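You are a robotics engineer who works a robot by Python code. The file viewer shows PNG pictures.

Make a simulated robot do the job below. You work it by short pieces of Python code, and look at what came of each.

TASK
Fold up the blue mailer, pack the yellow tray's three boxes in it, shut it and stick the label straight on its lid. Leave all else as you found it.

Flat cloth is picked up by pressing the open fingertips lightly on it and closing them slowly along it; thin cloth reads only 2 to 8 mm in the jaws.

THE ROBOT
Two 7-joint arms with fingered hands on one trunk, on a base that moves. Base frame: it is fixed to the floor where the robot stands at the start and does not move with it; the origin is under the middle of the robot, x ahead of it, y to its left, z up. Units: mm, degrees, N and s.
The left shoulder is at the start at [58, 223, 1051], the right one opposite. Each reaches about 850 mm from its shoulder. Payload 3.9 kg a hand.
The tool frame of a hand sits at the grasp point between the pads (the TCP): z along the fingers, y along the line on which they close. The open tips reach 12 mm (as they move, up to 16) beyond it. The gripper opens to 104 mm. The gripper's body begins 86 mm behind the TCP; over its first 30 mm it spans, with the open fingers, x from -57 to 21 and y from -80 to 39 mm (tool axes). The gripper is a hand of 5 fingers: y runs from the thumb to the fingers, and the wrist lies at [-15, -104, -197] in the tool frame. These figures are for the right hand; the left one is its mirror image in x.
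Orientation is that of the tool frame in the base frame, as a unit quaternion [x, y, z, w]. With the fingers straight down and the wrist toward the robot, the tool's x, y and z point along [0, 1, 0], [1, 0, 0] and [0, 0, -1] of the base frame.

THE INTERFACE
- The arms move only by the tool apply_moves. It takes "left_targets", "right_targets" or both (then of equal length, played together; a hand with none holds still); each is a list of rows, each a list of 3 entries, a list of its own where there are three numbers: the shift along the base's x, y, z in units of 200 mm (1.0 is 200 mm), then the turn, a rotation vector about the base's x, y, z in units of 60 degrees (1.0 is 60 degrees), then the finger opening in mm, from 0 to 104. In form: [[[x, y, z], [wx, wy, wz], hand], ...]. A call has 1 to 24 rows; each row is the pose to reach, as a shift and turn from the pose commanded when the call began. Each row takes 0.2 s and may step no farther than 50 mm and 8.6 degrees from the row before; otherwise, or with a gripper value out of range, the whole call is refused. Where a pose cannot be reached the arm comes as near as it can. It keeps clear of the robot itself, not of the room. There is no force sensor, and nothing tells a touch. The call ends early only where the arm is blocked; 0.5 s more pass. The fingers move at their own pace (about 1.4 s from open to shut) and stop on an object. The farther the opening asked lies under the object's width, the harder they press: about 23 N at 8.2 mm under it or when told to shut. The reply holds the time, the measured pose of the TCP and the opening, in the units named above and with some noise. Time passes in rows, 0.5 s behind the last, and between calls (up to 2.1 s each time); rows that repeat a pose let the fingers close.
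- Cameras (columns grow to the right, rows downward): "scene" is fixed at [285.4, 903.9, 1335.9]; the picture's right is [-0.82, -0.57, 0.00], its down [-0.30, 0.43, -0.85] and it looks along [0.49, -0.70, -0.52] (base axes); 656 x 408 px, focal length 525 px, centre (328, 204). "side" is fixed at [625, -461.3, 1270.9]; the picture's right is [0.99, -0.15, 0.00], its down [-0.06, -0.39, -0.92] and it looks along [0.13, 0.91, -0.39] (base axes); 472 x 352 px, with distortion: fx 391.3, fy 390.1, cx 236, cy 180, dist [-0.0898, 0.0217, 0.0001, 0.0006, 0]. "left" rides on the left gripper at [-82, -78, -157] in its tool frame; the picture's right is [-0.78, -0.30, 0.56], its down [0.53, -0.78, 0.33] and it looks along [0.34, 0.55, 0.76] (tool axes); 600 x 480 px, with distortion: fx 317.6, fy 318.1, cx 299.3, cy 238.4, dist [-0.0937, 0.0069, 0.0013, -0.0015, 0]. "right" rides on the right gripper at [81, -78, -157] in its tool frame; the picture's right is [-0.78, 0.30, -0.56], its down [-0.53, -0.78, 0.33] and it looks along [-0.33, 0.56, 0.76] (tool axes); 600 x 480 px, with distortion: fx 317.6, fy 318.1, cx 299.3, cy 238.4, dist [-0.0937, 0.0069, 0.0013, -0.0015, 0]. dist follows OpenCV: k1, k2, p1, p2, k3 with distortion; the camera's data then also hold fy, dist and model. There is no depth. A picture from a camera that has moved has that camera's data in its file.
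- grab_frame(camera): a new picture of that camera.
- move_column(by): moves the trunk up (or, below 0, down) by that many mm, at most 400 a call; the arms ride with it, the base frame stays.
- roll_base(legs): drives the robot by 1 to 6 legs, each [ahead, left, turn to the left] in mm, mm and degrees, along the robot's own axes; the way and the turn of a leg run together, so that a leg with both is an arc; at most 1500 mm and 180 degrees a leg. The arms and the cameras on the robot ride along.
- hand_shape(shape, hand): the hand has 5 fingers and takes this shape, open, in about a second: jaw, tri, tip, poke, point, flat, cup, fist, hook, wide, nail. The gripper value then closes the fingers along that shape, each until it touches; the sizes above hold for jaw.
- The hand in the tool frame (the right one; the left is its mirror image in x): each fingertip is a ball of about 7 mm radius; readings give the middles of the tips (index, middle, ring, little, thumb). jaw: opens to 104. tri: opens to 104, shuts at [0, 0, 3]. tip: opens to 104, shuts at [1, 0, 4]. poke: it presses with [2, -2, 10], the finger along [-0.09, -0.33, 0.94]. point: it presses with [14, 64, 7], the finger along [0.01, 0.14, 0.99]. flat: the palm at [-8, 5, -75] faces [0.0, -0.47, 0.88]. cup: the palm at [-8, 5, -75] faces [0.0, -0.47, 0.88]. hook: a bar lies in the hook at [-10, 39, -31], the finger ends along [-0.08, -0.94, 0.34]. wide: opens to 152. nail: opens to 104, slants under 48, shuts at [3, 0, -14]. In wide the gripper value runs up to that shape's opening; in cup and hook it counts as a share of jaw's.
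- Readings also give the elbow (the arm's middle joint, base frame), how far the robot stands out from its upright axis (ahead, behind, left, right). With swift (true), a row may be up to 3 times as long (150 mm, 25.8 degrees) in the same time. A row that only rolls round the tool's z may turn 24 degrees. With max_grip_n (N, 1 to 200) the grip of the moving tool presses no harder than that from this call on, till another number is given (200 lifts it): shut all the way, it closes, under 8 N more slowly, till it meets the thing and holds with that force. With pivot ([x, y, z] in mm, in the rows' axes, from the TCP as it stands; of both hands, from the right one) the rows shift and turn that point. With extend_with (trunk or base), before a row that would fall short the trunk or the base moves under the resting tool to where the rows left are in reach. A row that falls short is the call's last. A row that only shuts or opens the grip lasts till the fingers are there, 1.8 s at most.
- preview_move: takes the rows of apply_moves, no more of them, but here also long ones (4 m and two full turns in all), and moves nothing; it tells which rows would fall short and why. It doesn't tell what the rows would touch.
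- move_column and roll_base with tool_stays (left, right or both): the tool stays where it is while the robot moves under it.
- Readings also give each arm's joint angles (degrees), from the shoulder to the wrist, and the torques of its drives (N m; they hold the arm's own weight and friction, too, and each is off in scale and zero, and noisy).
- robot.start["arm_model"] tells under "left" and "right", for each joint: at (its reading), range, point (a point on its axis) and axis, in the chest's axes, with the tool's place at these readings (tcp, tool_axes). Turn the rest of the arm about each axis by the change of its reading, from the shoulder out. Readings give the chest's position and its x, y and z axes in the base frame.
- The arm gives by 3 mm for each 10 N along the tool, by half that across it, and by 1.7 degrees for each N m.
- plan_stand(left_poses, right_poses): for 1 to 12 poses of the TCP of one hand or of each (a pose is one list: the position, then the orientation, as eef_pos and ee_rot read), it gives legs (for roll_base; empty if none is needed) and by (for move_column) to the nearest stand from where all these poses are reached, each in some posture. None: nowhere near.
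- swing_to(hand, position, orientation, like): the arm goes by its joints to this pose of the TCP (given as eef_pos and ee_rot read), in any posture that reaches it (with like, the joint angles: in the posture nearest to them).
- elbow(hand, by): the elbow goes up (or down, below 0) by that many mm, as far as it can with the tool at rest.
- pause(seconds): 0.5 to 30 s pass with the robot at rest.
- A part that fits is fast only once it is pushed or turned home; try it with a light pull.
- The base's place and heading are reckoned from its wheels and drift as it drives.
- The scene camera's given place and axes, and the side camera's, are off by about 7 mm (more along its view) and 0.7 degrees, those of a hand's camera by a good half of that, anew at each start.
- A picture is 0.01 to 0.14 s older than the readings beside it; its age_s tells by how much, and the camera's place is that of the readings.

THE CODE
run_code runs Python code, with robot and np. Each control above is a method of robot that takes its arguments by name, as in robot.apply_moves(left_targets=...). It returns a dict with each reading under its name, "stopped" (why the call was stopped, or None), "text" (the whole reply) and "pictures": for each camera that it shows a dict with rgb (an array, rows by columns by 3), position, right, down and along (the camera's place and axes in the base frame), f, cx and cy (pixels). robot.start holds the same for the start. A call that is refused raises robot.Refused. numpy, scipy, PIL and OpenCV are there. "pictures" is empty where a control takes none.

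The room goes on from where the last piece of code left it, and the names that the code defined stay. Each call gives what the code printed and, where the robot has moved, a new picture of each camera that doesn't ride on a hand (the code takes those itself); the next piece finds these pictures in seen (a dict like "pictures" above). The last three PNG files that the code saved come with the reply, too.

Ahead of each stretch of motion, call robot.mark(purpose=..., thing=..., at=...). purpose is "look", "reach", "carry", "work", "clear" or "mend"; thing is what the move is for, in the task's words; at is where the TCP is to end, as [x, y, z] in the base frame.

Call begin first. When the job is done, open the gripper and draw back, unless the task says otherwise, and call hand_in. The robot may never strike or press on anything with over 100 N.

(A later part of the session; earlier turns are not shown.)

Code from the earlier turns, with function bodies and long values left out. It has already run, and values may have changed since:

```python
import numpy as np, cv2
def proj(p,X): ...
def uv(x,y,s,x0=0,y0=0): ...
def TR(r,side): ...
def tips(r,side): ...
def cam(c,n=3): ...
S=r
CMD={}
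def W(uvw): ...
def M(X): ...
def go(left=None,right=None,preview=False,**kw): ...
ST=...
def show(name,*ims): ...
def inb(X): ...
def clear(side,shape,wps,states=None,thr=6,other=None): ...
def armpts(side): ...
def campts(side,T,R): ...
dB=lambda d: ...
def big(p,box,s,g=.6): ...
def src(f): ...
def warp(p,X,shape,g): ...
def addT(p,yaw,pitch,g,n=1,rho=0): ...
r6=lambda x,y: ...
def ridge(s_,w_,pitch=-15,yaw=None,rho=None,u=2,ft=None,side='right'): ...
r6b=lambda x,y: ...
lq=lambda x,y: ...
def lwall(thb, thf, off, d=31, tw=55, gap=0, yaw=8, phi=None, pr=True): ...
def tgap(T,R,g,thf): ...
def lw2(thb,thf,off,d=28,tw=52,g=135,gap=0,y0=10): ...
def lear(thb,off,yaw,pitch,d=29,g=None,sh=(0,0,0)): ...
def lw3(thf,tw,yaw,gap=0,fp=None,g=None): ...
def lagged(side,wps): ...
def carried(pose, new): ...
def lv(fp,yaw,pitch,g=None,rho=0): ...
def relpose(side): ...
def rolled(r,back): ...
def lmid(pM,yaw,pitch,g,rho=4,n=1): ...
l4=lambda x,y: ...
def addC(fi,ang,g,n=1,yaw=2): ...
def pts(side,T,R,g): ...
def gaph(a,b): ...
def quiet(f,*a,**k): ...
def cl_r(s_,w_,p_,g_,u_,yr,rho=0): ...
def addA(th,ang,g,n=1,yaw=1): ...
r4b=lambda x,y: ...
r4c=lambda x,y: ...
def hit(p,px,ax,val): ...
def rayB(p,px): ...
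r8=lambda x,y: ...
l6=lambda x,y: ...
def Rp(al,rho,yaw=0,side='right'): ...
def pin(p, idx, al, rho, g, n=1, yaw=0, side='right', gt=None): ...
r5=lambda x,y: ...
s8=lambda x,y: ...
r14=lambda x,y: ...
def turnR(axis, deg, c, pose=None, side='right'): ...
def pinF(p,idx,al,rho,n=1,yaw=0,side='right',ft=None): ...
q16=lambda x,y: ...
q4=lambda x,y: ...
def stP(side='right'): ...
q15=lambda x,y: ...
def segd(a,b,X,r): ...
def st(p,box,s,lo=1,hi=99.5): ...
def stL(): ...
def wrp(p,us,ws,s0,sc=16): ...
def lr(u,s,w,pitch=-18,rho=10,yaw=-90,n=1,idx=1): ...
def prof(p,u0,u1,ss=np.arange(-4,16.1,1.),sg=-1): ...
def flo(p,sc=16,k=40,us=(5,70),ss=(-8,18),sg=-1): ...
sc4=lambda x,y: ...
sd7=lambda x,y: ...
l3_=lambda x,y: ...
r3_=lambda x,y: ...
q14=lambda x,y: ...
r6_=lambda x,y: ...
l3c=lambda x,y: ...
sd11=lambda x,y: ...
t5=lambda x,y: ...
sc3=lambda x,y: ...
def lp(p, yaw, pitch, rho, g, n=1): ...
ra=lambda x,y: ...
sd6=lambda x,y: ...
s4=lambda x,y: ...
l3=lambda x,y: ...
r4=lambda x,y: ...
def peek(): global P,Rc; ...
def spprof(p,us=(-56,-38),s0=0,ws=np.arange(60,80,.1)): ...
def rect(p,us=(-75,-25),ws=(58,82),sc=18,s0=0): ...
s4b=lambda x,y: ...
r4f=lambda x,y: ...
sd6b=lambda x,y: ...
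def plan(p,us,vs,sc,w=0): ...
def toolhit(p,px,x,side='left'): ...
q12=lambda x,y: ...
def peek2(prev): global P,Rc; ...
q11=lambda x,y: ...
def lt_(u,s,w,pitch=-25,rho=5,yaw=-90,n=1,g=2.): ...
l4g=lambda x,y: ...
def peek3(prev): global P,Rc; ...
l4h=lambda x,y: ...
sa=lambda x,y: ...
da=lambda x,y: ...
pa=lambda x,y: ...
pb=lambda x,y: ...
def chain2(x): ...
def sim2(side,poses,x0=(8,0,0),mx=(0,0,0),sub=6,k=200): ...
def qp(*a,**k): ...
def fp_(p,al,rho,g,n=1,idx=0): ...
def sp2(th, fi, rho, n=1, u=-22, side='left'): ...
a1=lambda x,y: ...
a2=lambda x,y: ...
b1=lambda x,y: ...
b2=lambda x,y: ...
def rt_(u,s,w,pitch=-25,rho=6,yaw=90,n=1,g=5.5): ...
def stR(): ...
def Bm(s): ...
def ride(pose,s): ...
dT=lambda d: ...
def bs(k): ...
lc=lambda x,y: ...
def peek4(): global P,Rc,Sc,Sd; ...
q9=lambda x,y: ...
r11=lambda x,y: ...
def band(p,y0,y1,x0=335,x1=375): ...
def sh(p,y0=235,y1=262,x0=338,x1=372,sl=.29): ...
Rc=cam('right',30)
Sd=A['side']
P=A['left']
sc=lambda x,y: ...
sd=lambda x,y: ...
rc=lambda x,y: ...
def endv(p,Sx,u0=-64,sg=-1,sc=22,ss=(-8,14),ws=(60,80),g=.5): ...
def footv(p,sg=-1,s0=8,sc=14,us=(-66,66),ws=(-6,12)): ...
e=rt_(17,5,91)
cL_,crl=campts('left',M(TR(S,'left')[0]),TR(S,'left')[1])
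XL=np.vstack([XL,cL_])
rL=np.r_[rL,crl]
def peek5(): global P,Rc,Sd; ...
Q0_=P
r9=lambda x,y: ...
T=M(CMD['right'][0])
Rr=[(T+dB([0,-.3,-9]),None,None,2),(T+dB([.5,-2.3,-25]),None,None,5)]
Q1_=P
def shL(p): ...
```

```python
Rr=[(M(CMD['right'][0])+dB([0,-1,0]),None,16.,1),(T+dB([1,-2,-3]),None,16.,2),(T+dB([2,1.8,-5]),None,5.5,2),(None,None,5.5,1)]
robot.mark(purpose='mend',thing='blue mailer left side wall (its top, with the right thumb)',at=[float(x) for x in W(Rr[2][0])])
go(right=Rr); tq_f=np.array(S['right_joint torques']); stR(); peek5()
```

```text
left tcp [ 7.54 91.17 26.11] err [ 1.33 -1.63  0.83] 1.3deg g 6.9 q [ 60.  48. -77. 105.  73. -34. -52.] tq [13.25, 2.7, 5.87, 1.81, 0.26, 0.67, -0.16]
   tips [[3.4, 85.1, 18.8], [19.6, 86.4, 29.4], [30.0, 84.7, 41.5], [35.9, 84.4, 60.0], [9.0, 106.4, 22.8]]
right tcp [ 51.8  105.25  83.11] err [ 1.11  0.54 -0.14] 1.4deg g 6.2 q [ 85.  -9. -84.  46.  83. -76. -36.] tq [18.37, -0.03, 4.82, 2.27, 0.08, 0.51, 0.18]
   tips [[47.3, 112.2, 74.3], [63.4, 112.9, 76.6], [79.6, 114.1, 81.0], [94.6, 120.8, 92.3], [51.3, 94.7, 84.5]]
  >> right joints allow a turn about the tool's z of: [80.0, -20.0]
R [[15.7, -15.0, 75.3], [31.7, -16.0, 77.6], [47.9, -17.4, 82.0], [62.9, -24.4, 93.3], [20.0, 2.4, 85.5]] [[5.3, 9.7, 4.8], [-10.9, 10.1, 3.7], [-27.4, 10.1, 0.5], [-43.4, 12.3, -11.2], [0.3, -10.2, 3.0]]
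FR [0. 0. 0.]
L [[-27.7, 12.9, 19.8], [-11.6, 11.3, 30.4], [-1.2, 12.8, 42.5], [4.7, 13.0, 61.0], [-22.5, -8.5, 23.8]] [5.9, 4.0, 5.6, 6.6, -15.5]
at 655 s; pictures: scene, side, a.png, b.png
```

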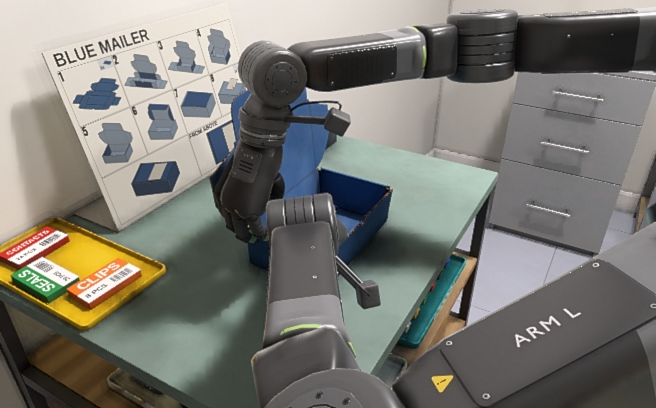

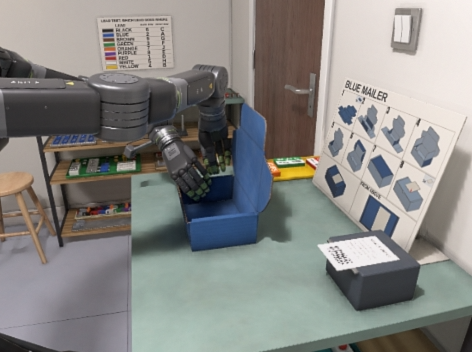

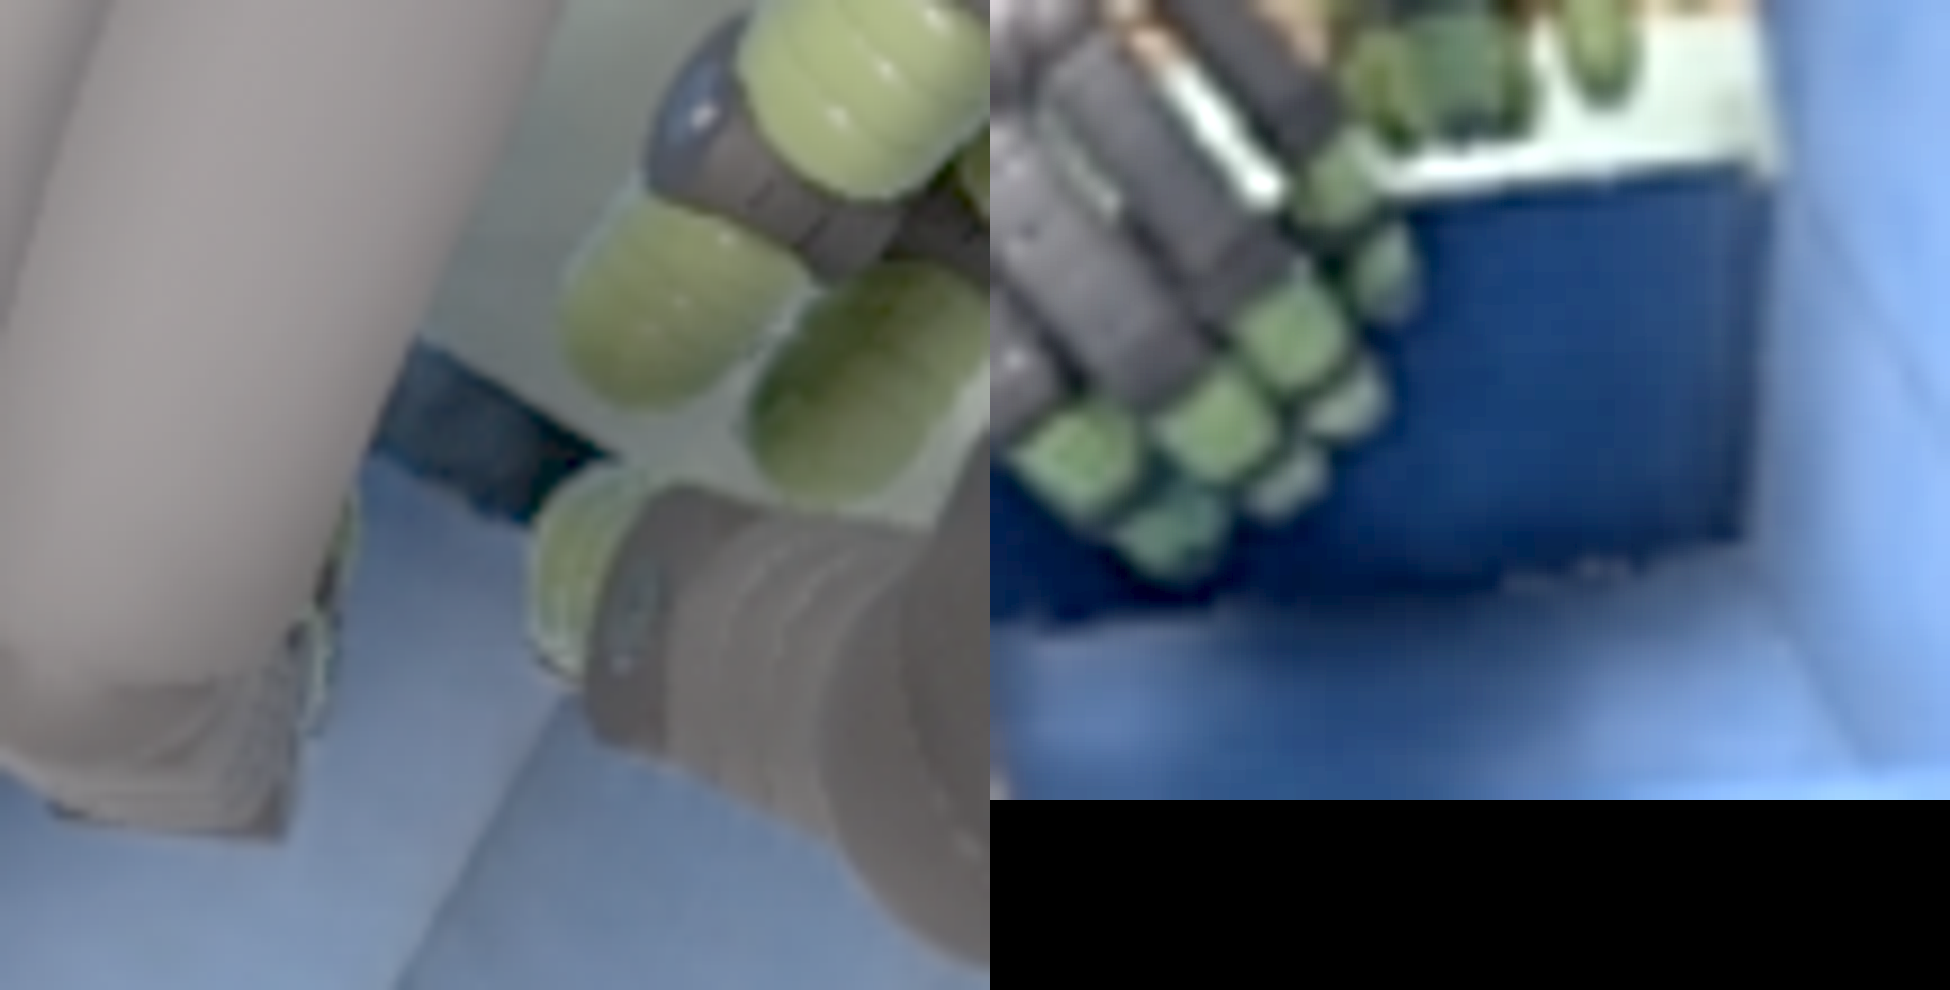

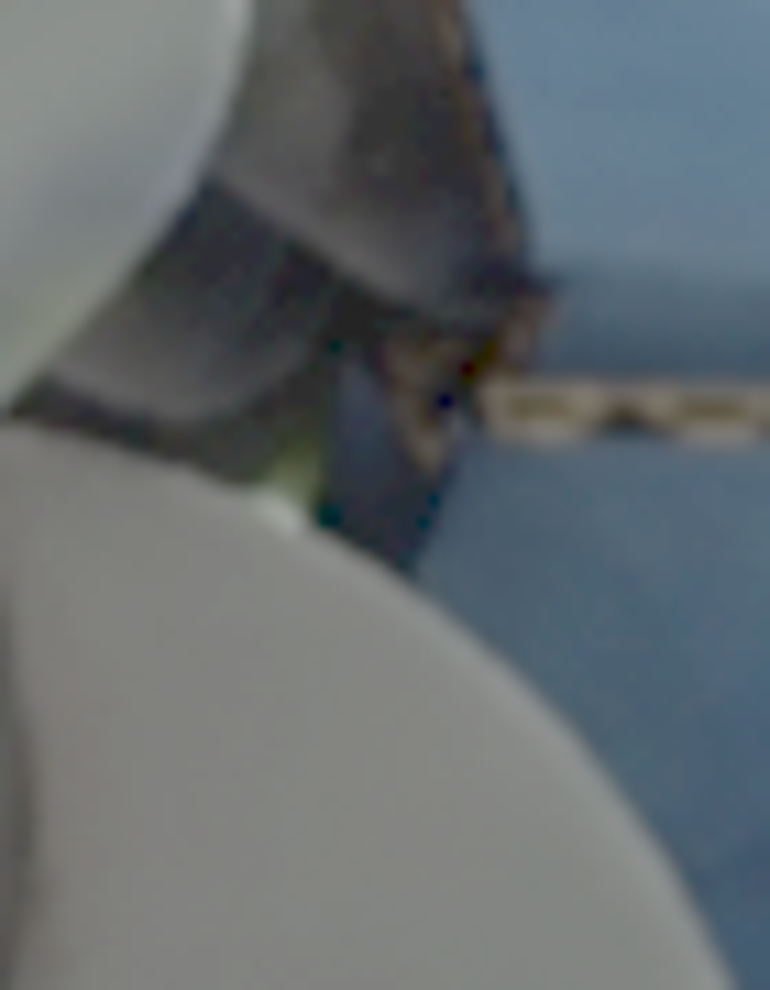

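```python
for nm,px,w_ in (('inner',(372,452),72),('inner',(525,530),72),('outer',(420,338),68.5),('outer',(612,458),68.5)):
    X=hit(Rc,r9(*px),2,w_); print(nm,round(X[0],1),round(107-X[1],1))
Q0_=P; T=M(CMD['right'][0])
Rr=[(T+dB([0,.5,-5]),None,None,1),(T+dB([.5,.5,-20]),None,None,5)]
robot.mark(purpose='work',thing='blue mailer left side wall: press its top down',at=[float(x) for x in W(Rr[-1][0])])
go(right=Rr); stR(); peek5(); Q1_=P
def shL(p): return sh(p,y0=252,y1=264,x0=245,x1=279,sl=-.33)
show('l.png',*[np.pad(shL(p),((0,6),(0,6),(0,0))) for p in (Q0_,Q1_)])
```

```text
inner 0.6 2.5
inner 13.9 1.6
outer 0.7 -6.0
outer 18.8 -6.1
left tcp [ 7.59 94.18 24.81] err [ 1.38  1.38 -0.47] 0.8deg g 7.0 q [ 60.  48. -77. 105.  73. -35. -52.] tq [13.39, 1.95, 6.21, 3.15, 0.53, 0.75, -0.13]
   tips [[4.7, 88.9, 20.4], [17.2, 90.1, 28.3], [30.2, 87.7, 40.0], [36.2, 87.5, 58.5], [9.8, 110.9, 21.3]]
right tcp [ 52.1  105.33  64.11] err [0.91 0.12 0.86] 1.3deg g 4.7 q [ 84. -10. -85.  45.  82. -75. -36.] tq [17.67, -0.51, 3.98, 2.35, 0.37, 0.83, 0.21]
   tips [[47.6, 112.2, 55.3], [63.7, 112.9, 57.6], [79.9, 114.2, 62.0], [94.9, 120.9, 73.2], [51.9, 91.2, 66.0]]
  >> right joints allow a turn about the tool's z of: [70.0, -10.0]
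R [[16.0, -15.0, 56.3], [32.1, -16.0, 58.6], [48.2, -17.5, 63.0], [63.2, -24.5, 74.2], [20.7, 6.0, 67.0]] [[5.3, 9.7, 4.8], [-10.9, 10.1, 3.7], [-27.4, 10.1, 0.5], [-43.4, 12.3, -11.2], [-0.1, -13.7, 4.1]]
FR [-0.3 -1.3  2.1]
L [[-26.6, 9.1, 21.4], [-14.1, 7.6, 29.3], [-1.0, 9.8, 41.0], [5.0, 9.9, 59.5], [-21.8, -13.0, 22.3]] [5.2, 3.5, 5.6, 6.6, -17.0]
at 657 s; pictures: scene, side, a.png, b.png, l.png
```

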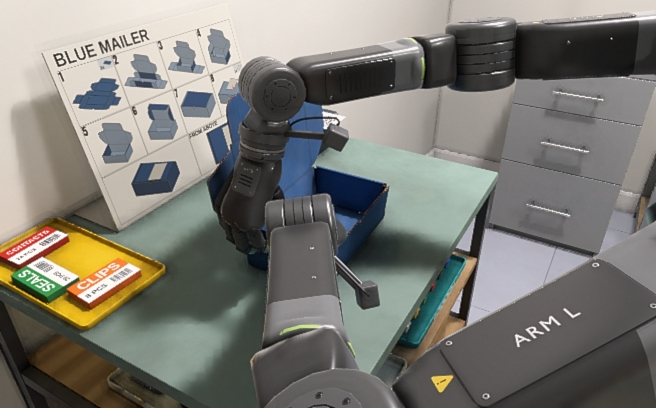

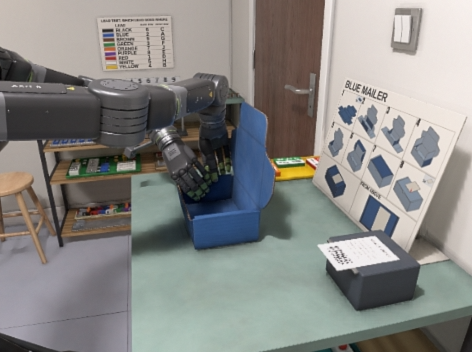

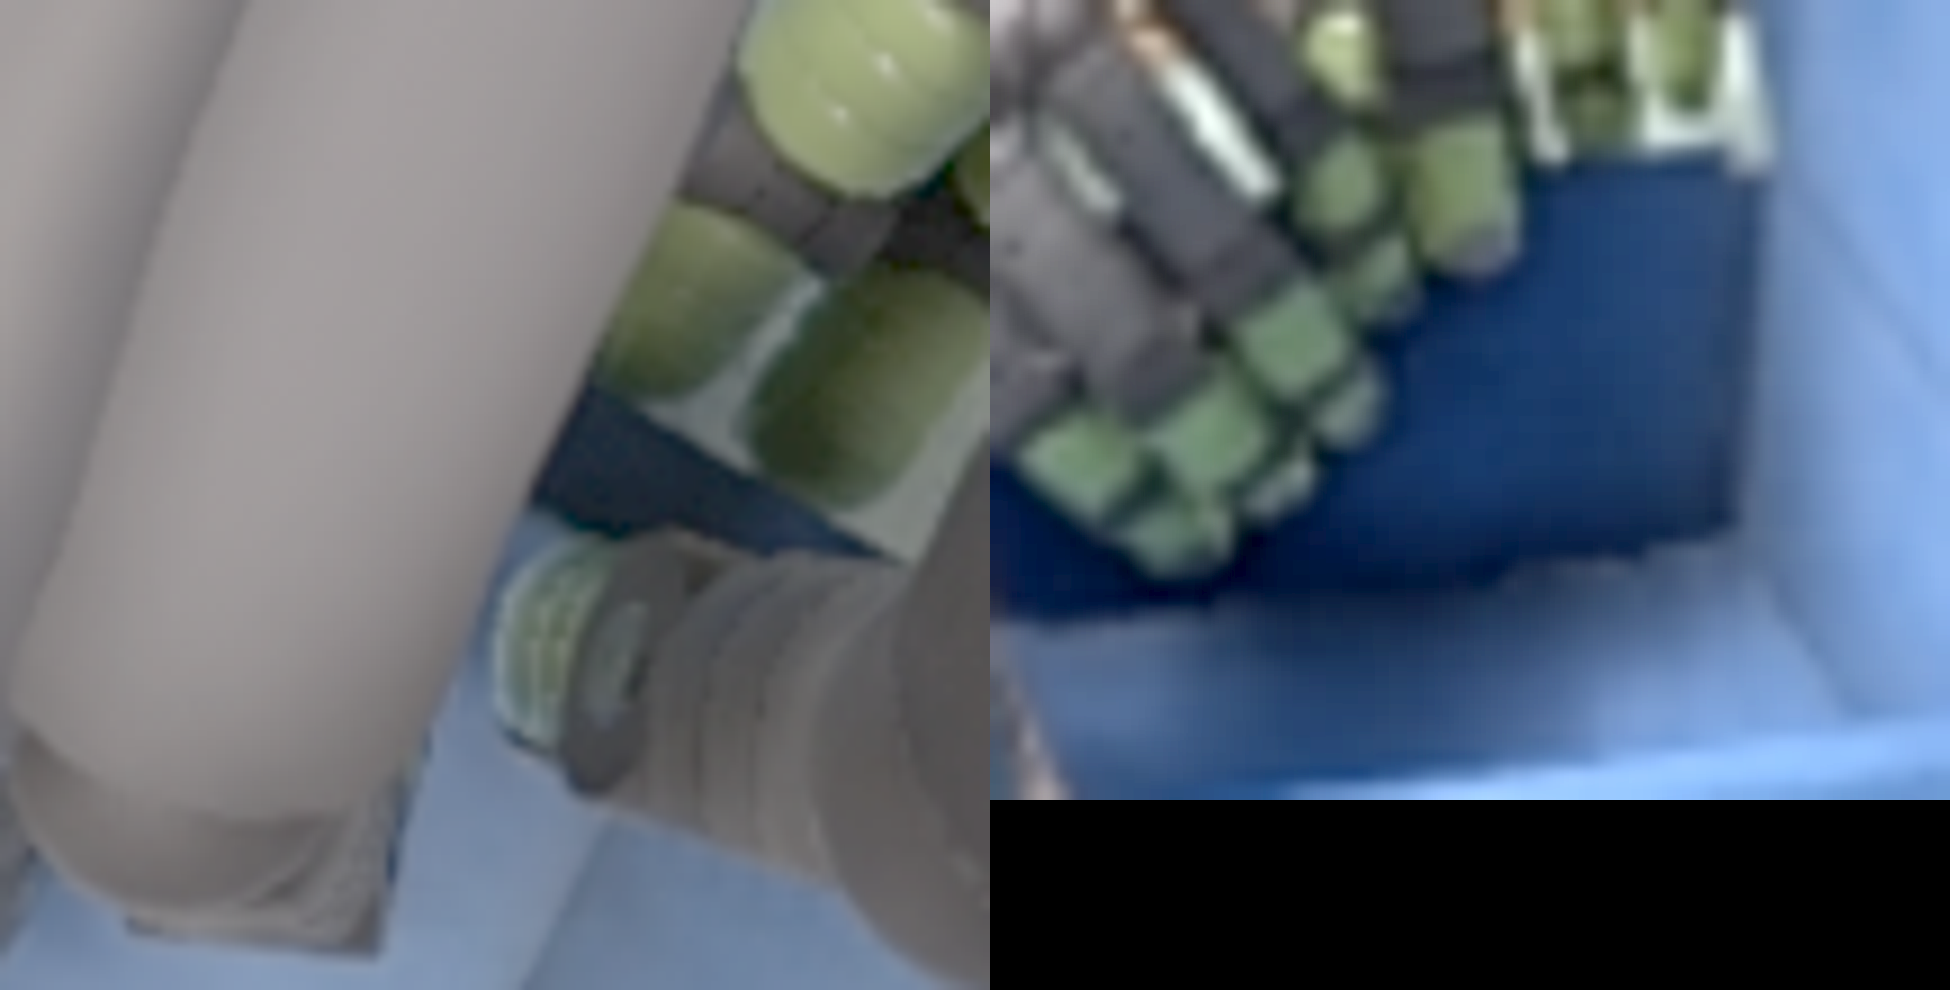

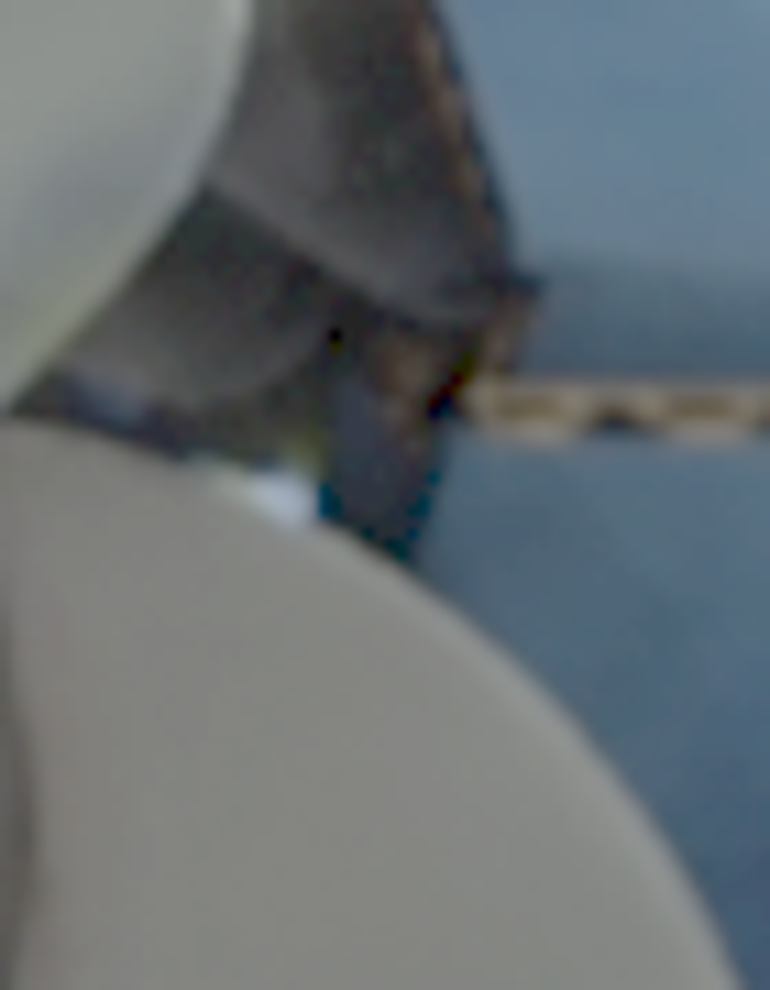

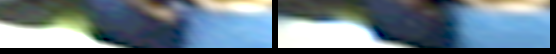

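```python
Rr=[(M(CMD['right'][0])+dB([0,-1,0]),None,16.,1),(T+dB([0,-2,1]),None,16.,2),(T+dB([0,2.5,0]),None,5.5,2),(None,None,5.5,1)]
robot.mark(purpose='mend',thing='blue mailer left side wall (its top, with the right thumb)',at=[float(x) for x in W(Rr[2][0])])
go(right=Rr); go(left=[(None,None,0.,1)],max_grip_n=7); tq_f=np.array(S['right_joint torques']); stR(); peek5()
```

```text
left tcp [ 7.06 93.82 25.61] err [0.85 1.02 0.33] 0.8deg g 4.1 q [ 60.  48. -77. 105.  73. -35. -52.] tq [13.64, 2.31, 6.25, 1.71, 0.2, 0.84, -0.26]
   tips [[3.1, 90.0, 19.5], [18.6, 89.8, 27.0], [29.6, 87.4, 40.8], [35.7, 87.1, 59.3], [9.2, 110.5, 22.1]]
right tcp [ 51.31 106.6   82.91] err [ 0.58 -0.61 -0.34] 1.4deg g 8.3 q [ 85. -10. -84.  46.  83. -77. -36.] tq [18.38, 1.21, 4.96, 3.14, 0.07, 0.38, 0.18]
   tips [[45.7, 112.3, 76.7], [62.9, 114.2, 78.0], [79.1, 115.4, 80.8], [94.2, 122.1, 92.1], [51.7, 99.7, 84.7]]
  >> right joints allow a turn about the tool's z of: [80.0, -10.0]
left tcp [ 7.2  94.31 25.21] err [ 0.99  1.51 -0.07] 1.0deg g 5.2 q [ 60.  48. -77. 105.  73. -35. -52.] tq [13.71, 2.33, 6.41, 2.36, 0.28, 1.03, -0.21]
   tips [[3.7, 89.0, 18.3], [18.7, 89.9, 28.6], [29.7, 87.8, 40.4], [35.8, 87.6, 58.9], [9.1, 109.4, 22.0]]
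right tcp [ 51.41 106.59  82.71] err [ 0.68 -0.62 -0.54] 1.4deg g 6.6 q [ 85. -10. -84.  46.  83. -77. -36.] tq [18.5, 1.57, 4.19, 2.82, 0.08, 0.36, 0.1]
   tips [[45.9, 113.4, 75.3], [62.9, 113.2, 77.3], [79.2, 115.4, 80.6], [94.3, 122.1, 91.9], [50.9, 98.9, 84.7]]
  >> left joints allow a turn about the tool's z of: [60.0, -120.0]
R [[14.3, -16.2, 76.3], [31.2, -16.3, 78.3], [47.5, -18.8, 81.6], [62.4, -25.7, 92.9], [19.5, -1.7, 85.7]] [[6.2, 9.0, 3.5], [-10.9, 8.7, 3.1], [-27.4, 10.1, 0.5], [-43.4, 12.3, -11.2], [0.3, -7.9, 1.3]]
FR [0. 0. 0.]
L [[-27.5, 9.0, 19.3], [-12.5, 7.8, 29.6], [-1.5, 9.7, 41.4], [4.6, 9.8, 59.9], [-22.5, -11.6, 23.0]] [5.1, 3.7, 5.6, 6.6, -15.4]
at 659 s; pictures: scene, side, a.png, b.png
```

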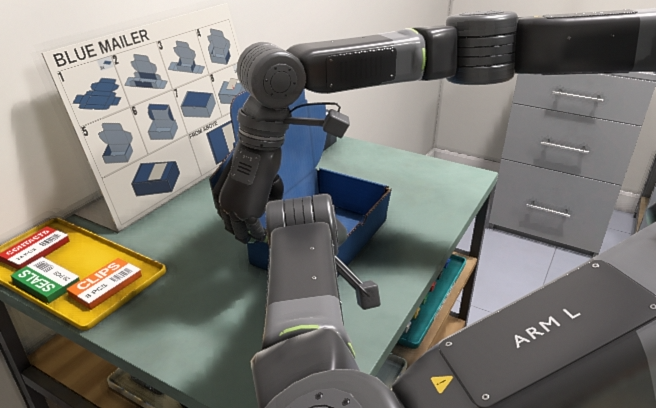

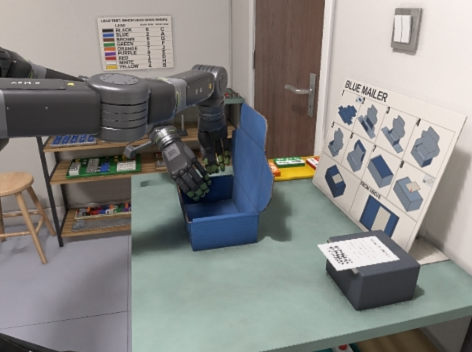

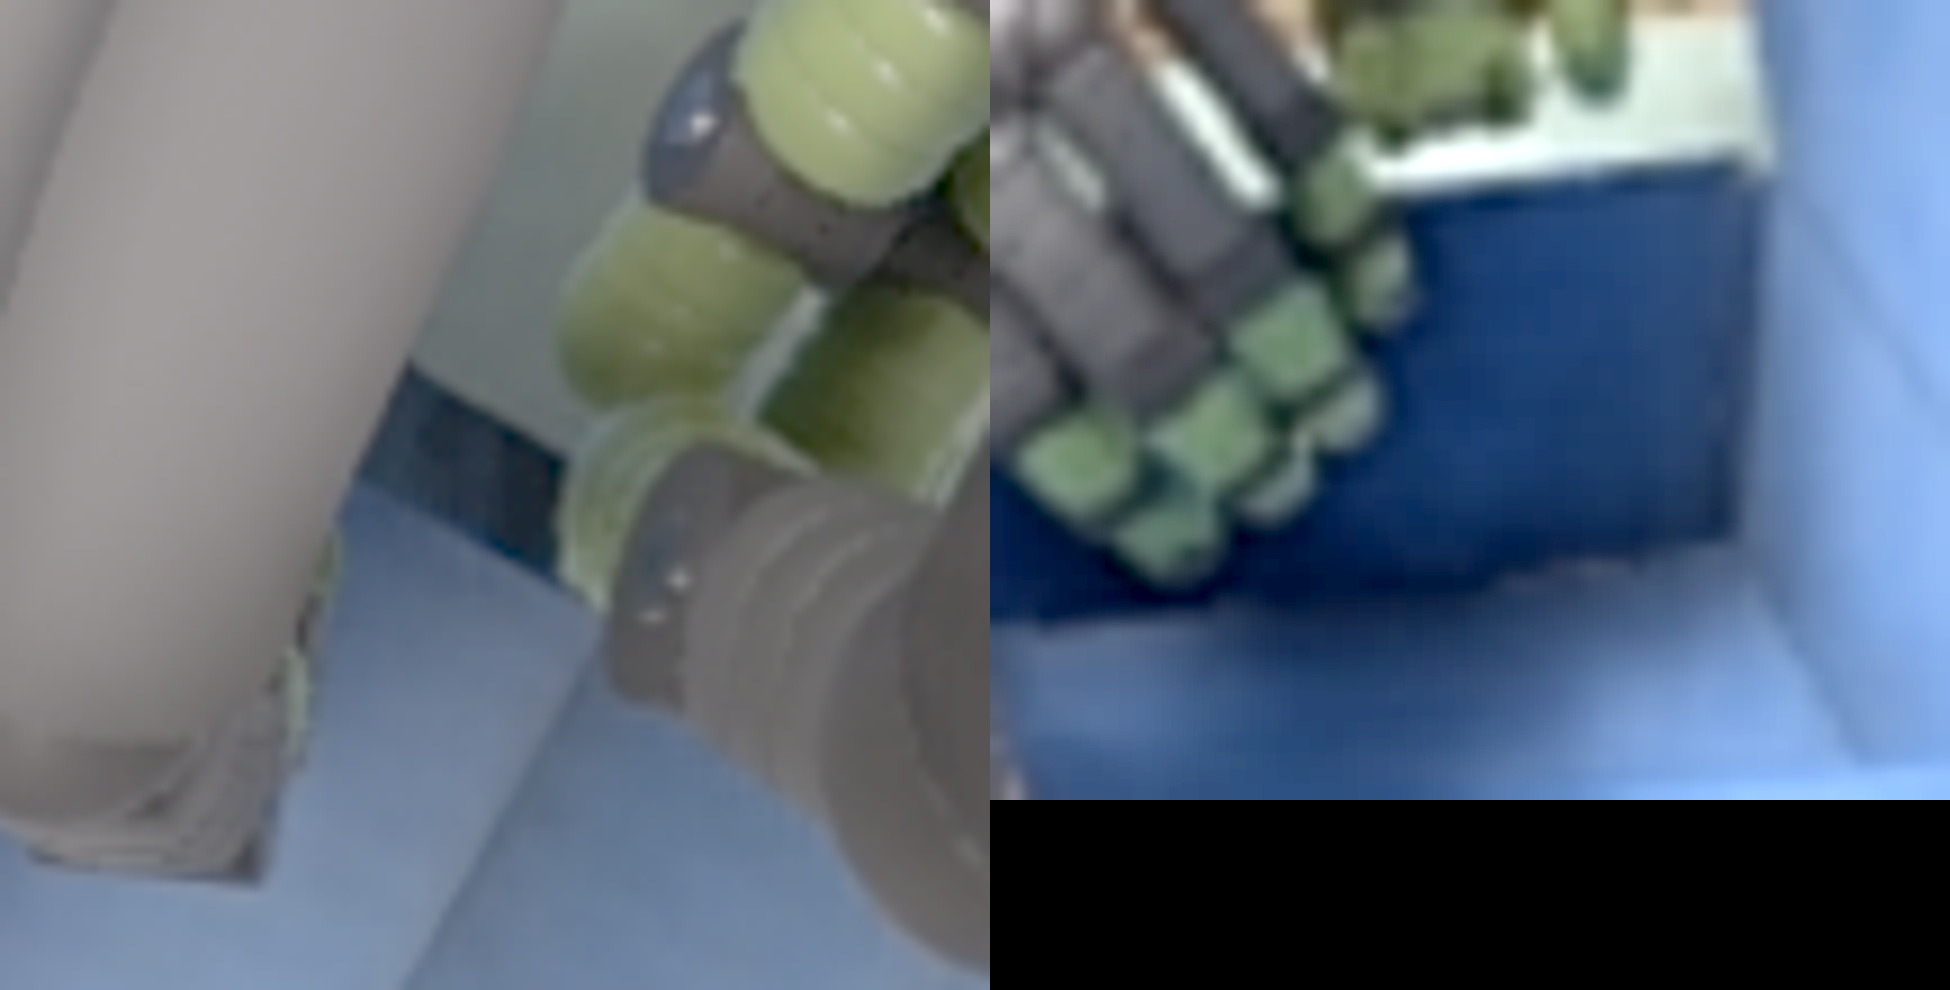

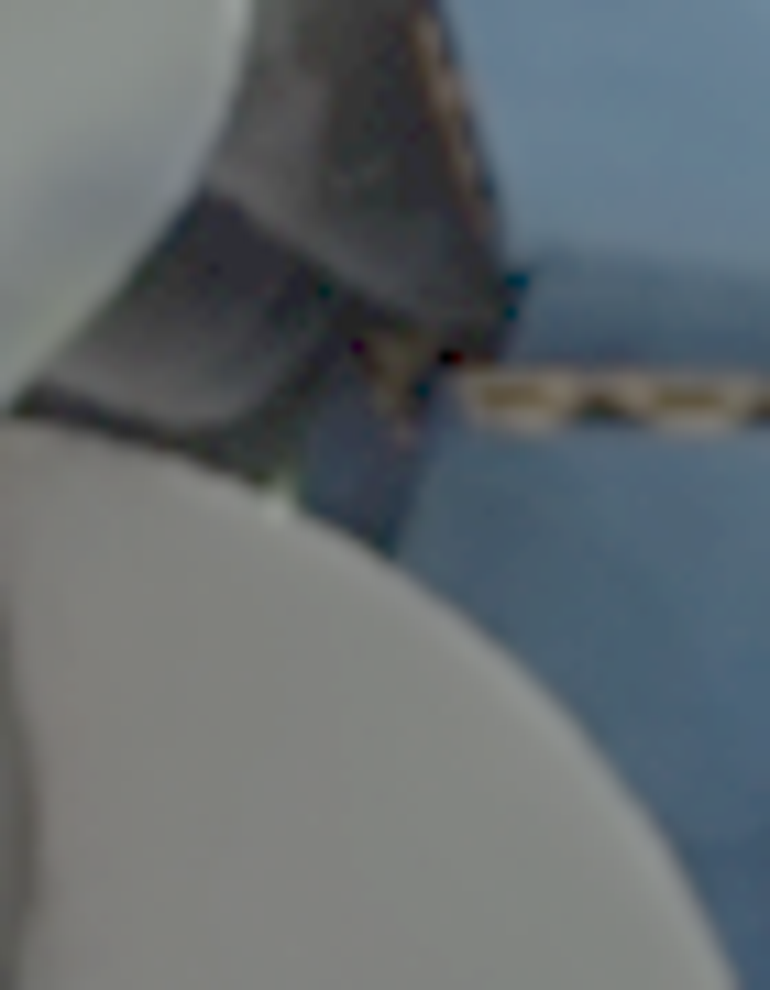

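```python
for nm,px,w_ in (('inner',(358,478),72),('inner',(556,580),72),('outer',(410,362),68.5),('outer',(560,455),68.5)):
    X=hit(Rc,r9(*px),2,w_); print(nm,round(X[0],1),round(107-X[1],1))
r=robot.grab_frame(camera='right'); print(inb(M(Rc['position'])), S['right_grip_width'])
```

```text
inner 0.3 1.8
inner 17.7 0.8
outer 0.7 -6.9
outer 14.6 -7.0
[[-81.57 107.76 254.74]] 6.6
at 659 s; pictures: none, as the robot has not moved
```

```python
Q0_=P; T=M(CMD['right'][0])
Rr=[(T+dB([0,0,-5]),None,None,1),(T+dB([.5,0,-18]),None,None,5)]
robot.mark(purpose='work',thing='blue mailer left side wall: press its top down',at=[float(x) for x in W(Rr[-1][0])])
go(right=Rr); stR(); peek5(); Q1_=P
show('l.png',*[np.pad(shL(p),((0,6),(0,6),(0,0))) for p in (Q0_,Q1_)])
```

```text
left tcp [ 7.1  94.32 25.21] err [ 0.89  1.52 -0.07] 0.8deg g 4.7 q [ 60.  47. -77. 105.  73. -35. -52.] tq [13.51, 2.06, 6.06, 3.08, 0.49, 0.88, -0.21]
   tips [[3.6, 89.0, 18.3], [19.4, 89.5, 27.1], [29.7, 87.9, 40.4], [35.7, 87.6, 58.9], [9.0, 109.4, 22.0]]
right tcp [ 49.86 110.84  71.81] err [-1.36  3.63  6.56] 1.2deg g 7.9 q [ 84. -11. -84.  44.  82. -76. -37.] tq [12.02, 1.86, 1.03, 1.4, -0.42, 0.39, 0.04]
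   tips [[45.3, 118.6, 63.0], [61.4, 118.8, 65.5], [77.6, 119.7, 69.8], [92.7, 126.4, 81.1], [49.7, 98.1, 74.3]]
  >> right joints allow a turn about the tool's z of: [70.0, -10.0]
R [[13.6, -21.4, 64.0], [29.6, -21.8, 66.5], [45.9, -23.0, 70.8], [60.8, -30.0, 82.1], [18.3, -1.0, 75.3]] [[5.4, 10.5, 4.4], [-10.8, 10.3, 3.4], [-27.4, 10.1, 0.5], [-43.4, 12.3, -11.2], [-0.1, -12.6, 3.0]]
FR [-1.7 -0.4 13.7]
L [[-27.6, 8.9, 19.3], [-11.9, 8.1, 28.1], [-1.5, 9.6, 41.4], [4.5, 9.8, 59.9], [-22.6, -11.6, 23.0]] [5.1, 3.9, 5.6, 6.6, -15.4]
at 661 s; pictures: scene, side, a.png, b.png, l.png
```

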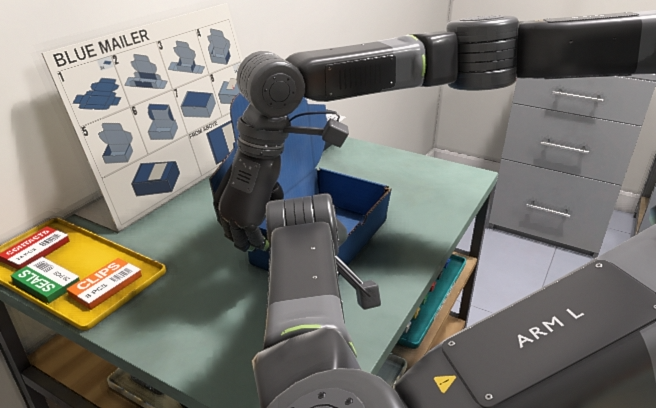

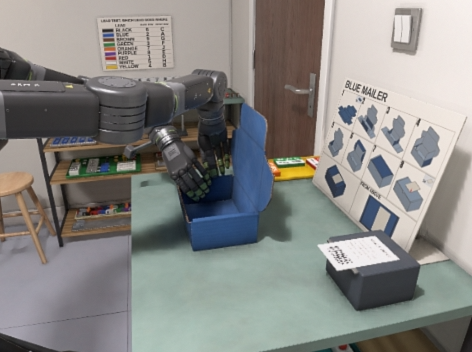

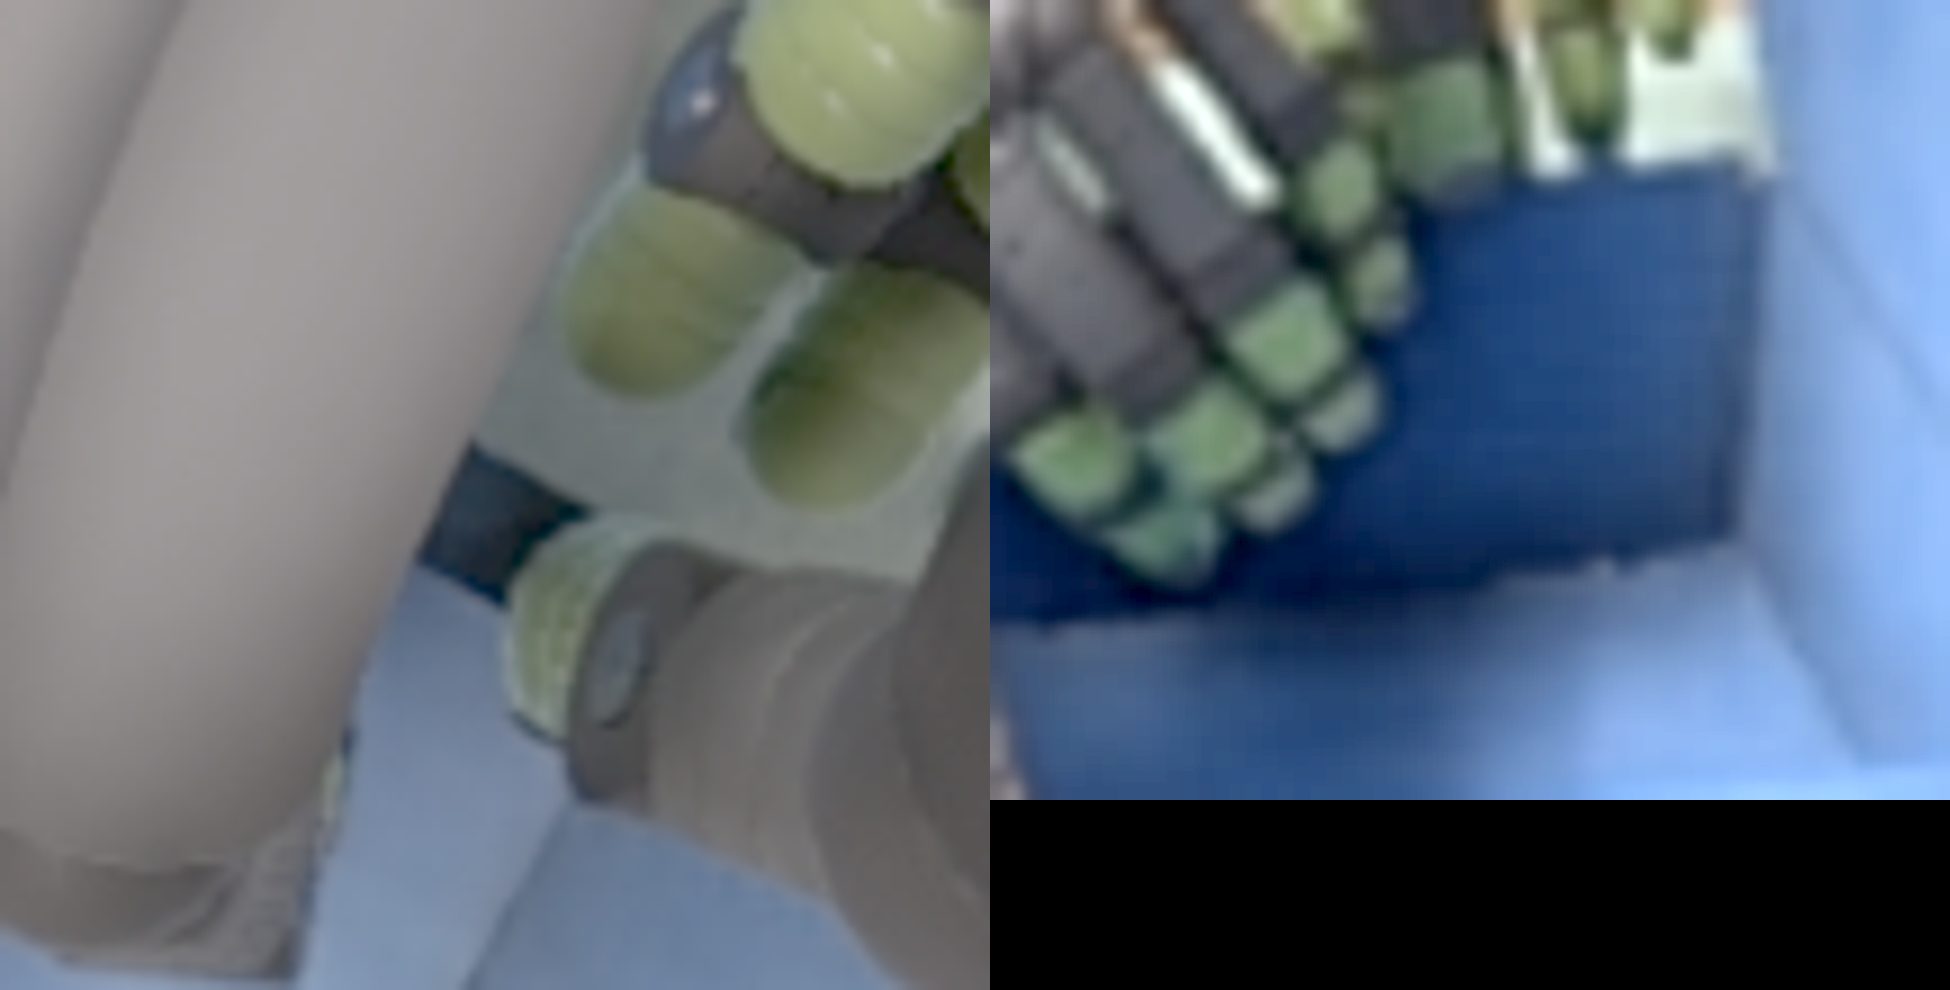

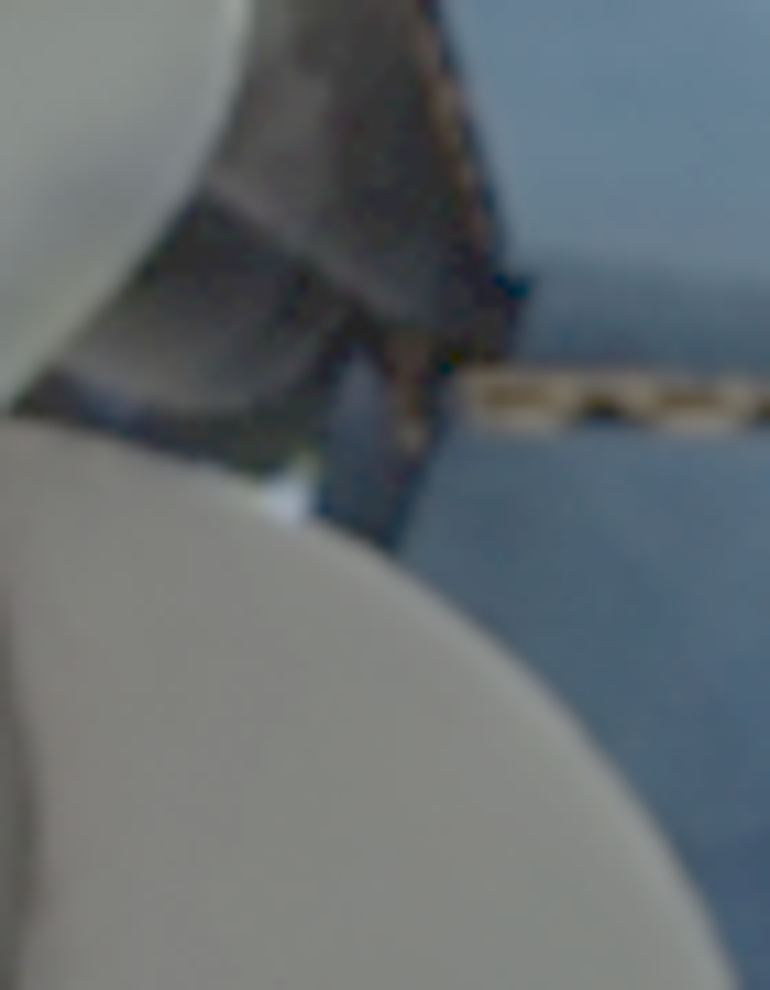

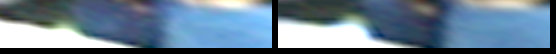

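```python
import linecache
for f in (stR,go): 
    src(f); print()
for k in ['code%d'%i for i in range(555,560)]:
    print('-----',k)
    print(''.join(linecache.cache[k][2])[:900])
peek5()
```

```text
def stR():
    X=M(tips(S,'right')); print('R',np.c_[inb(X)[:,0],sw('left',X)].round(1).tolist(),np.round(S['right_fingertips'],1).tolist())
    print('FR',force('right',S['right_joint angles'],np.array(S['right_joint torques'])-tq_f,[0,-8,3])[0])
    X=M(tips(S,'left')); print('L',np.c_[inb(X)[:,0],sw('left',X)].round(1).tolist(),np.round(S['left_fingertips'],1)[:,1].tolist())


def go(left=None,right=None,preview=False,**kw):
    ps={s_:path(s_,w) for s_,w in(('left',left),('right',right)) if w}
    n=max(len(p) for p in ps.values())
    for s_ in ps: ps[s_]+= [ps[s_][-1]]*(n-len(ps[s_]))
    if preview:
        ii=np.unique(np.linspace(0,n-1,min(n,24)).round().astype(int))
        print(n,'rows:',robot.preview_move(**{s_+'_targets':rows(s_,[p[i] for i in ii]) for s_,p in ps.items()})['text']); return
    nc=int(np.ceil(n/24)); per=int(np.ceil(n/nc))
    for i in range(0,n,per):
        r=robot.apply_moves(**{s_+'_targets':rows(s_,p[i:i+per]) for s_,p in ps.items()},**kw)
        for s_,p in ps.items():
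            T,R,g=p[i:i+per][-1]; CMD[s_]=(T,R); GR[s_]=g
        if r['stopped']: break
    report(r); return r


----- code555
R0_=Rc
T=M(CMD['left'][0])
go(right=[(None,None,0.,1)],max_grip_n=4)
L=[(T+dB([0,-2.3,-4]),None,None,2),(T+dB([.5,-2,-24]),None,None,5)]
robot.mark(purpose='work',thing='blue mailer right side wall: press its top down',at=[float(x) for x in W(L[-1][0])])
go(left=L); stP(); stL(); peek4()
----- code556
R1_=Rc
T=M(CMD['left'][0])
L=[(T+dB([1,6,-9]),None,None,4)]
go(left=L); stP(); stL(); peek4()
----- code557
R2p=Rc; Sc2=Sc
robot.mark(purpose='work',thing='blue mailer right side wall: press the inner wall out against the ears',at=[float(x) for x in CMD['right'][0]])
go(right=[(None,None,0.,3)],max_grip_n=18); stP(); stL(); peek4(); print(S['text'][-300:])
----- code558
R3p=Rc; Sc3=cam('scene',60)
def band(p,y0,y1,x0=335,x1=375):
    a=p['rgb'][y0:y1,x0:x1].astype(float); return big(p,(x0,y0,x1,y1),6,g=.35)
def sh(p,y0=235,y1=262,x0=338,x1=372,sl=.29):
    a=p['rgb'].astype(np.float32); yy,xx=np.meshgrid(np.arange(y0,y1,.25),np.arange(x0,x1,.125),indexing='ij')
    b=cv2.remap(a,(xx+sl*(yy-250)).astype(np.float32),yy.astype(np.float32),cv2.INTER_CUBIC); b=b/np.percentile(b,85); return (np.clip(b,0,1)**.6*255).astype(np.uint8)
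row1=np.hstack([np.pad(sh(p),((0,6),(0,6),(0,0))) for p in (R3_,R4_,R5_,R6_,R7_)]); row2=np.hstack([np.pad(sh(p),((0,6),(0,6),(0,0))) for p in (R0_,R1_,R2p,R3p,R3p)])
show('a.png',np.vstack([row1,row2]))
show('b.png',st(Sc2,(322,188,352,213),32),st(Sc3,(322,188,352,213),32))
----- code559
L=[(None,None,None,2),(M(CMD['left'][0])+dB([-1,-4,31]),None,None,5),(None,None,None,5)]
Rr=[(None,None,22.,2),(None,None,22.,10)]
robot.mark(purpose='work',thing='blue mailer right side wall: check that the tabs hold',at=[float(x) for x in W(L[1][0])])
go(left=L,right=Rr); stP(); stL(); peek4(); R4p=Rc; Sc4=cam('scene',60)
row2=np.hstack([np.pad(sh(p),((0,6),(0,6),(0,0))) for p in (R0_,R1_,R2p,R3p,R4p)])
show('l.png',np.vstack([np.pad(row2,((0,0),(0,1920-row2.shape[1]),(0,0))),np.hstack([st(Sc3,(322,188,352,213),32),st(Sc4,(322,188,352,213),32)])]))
at 661 s; pictures: a.png, b.png
```

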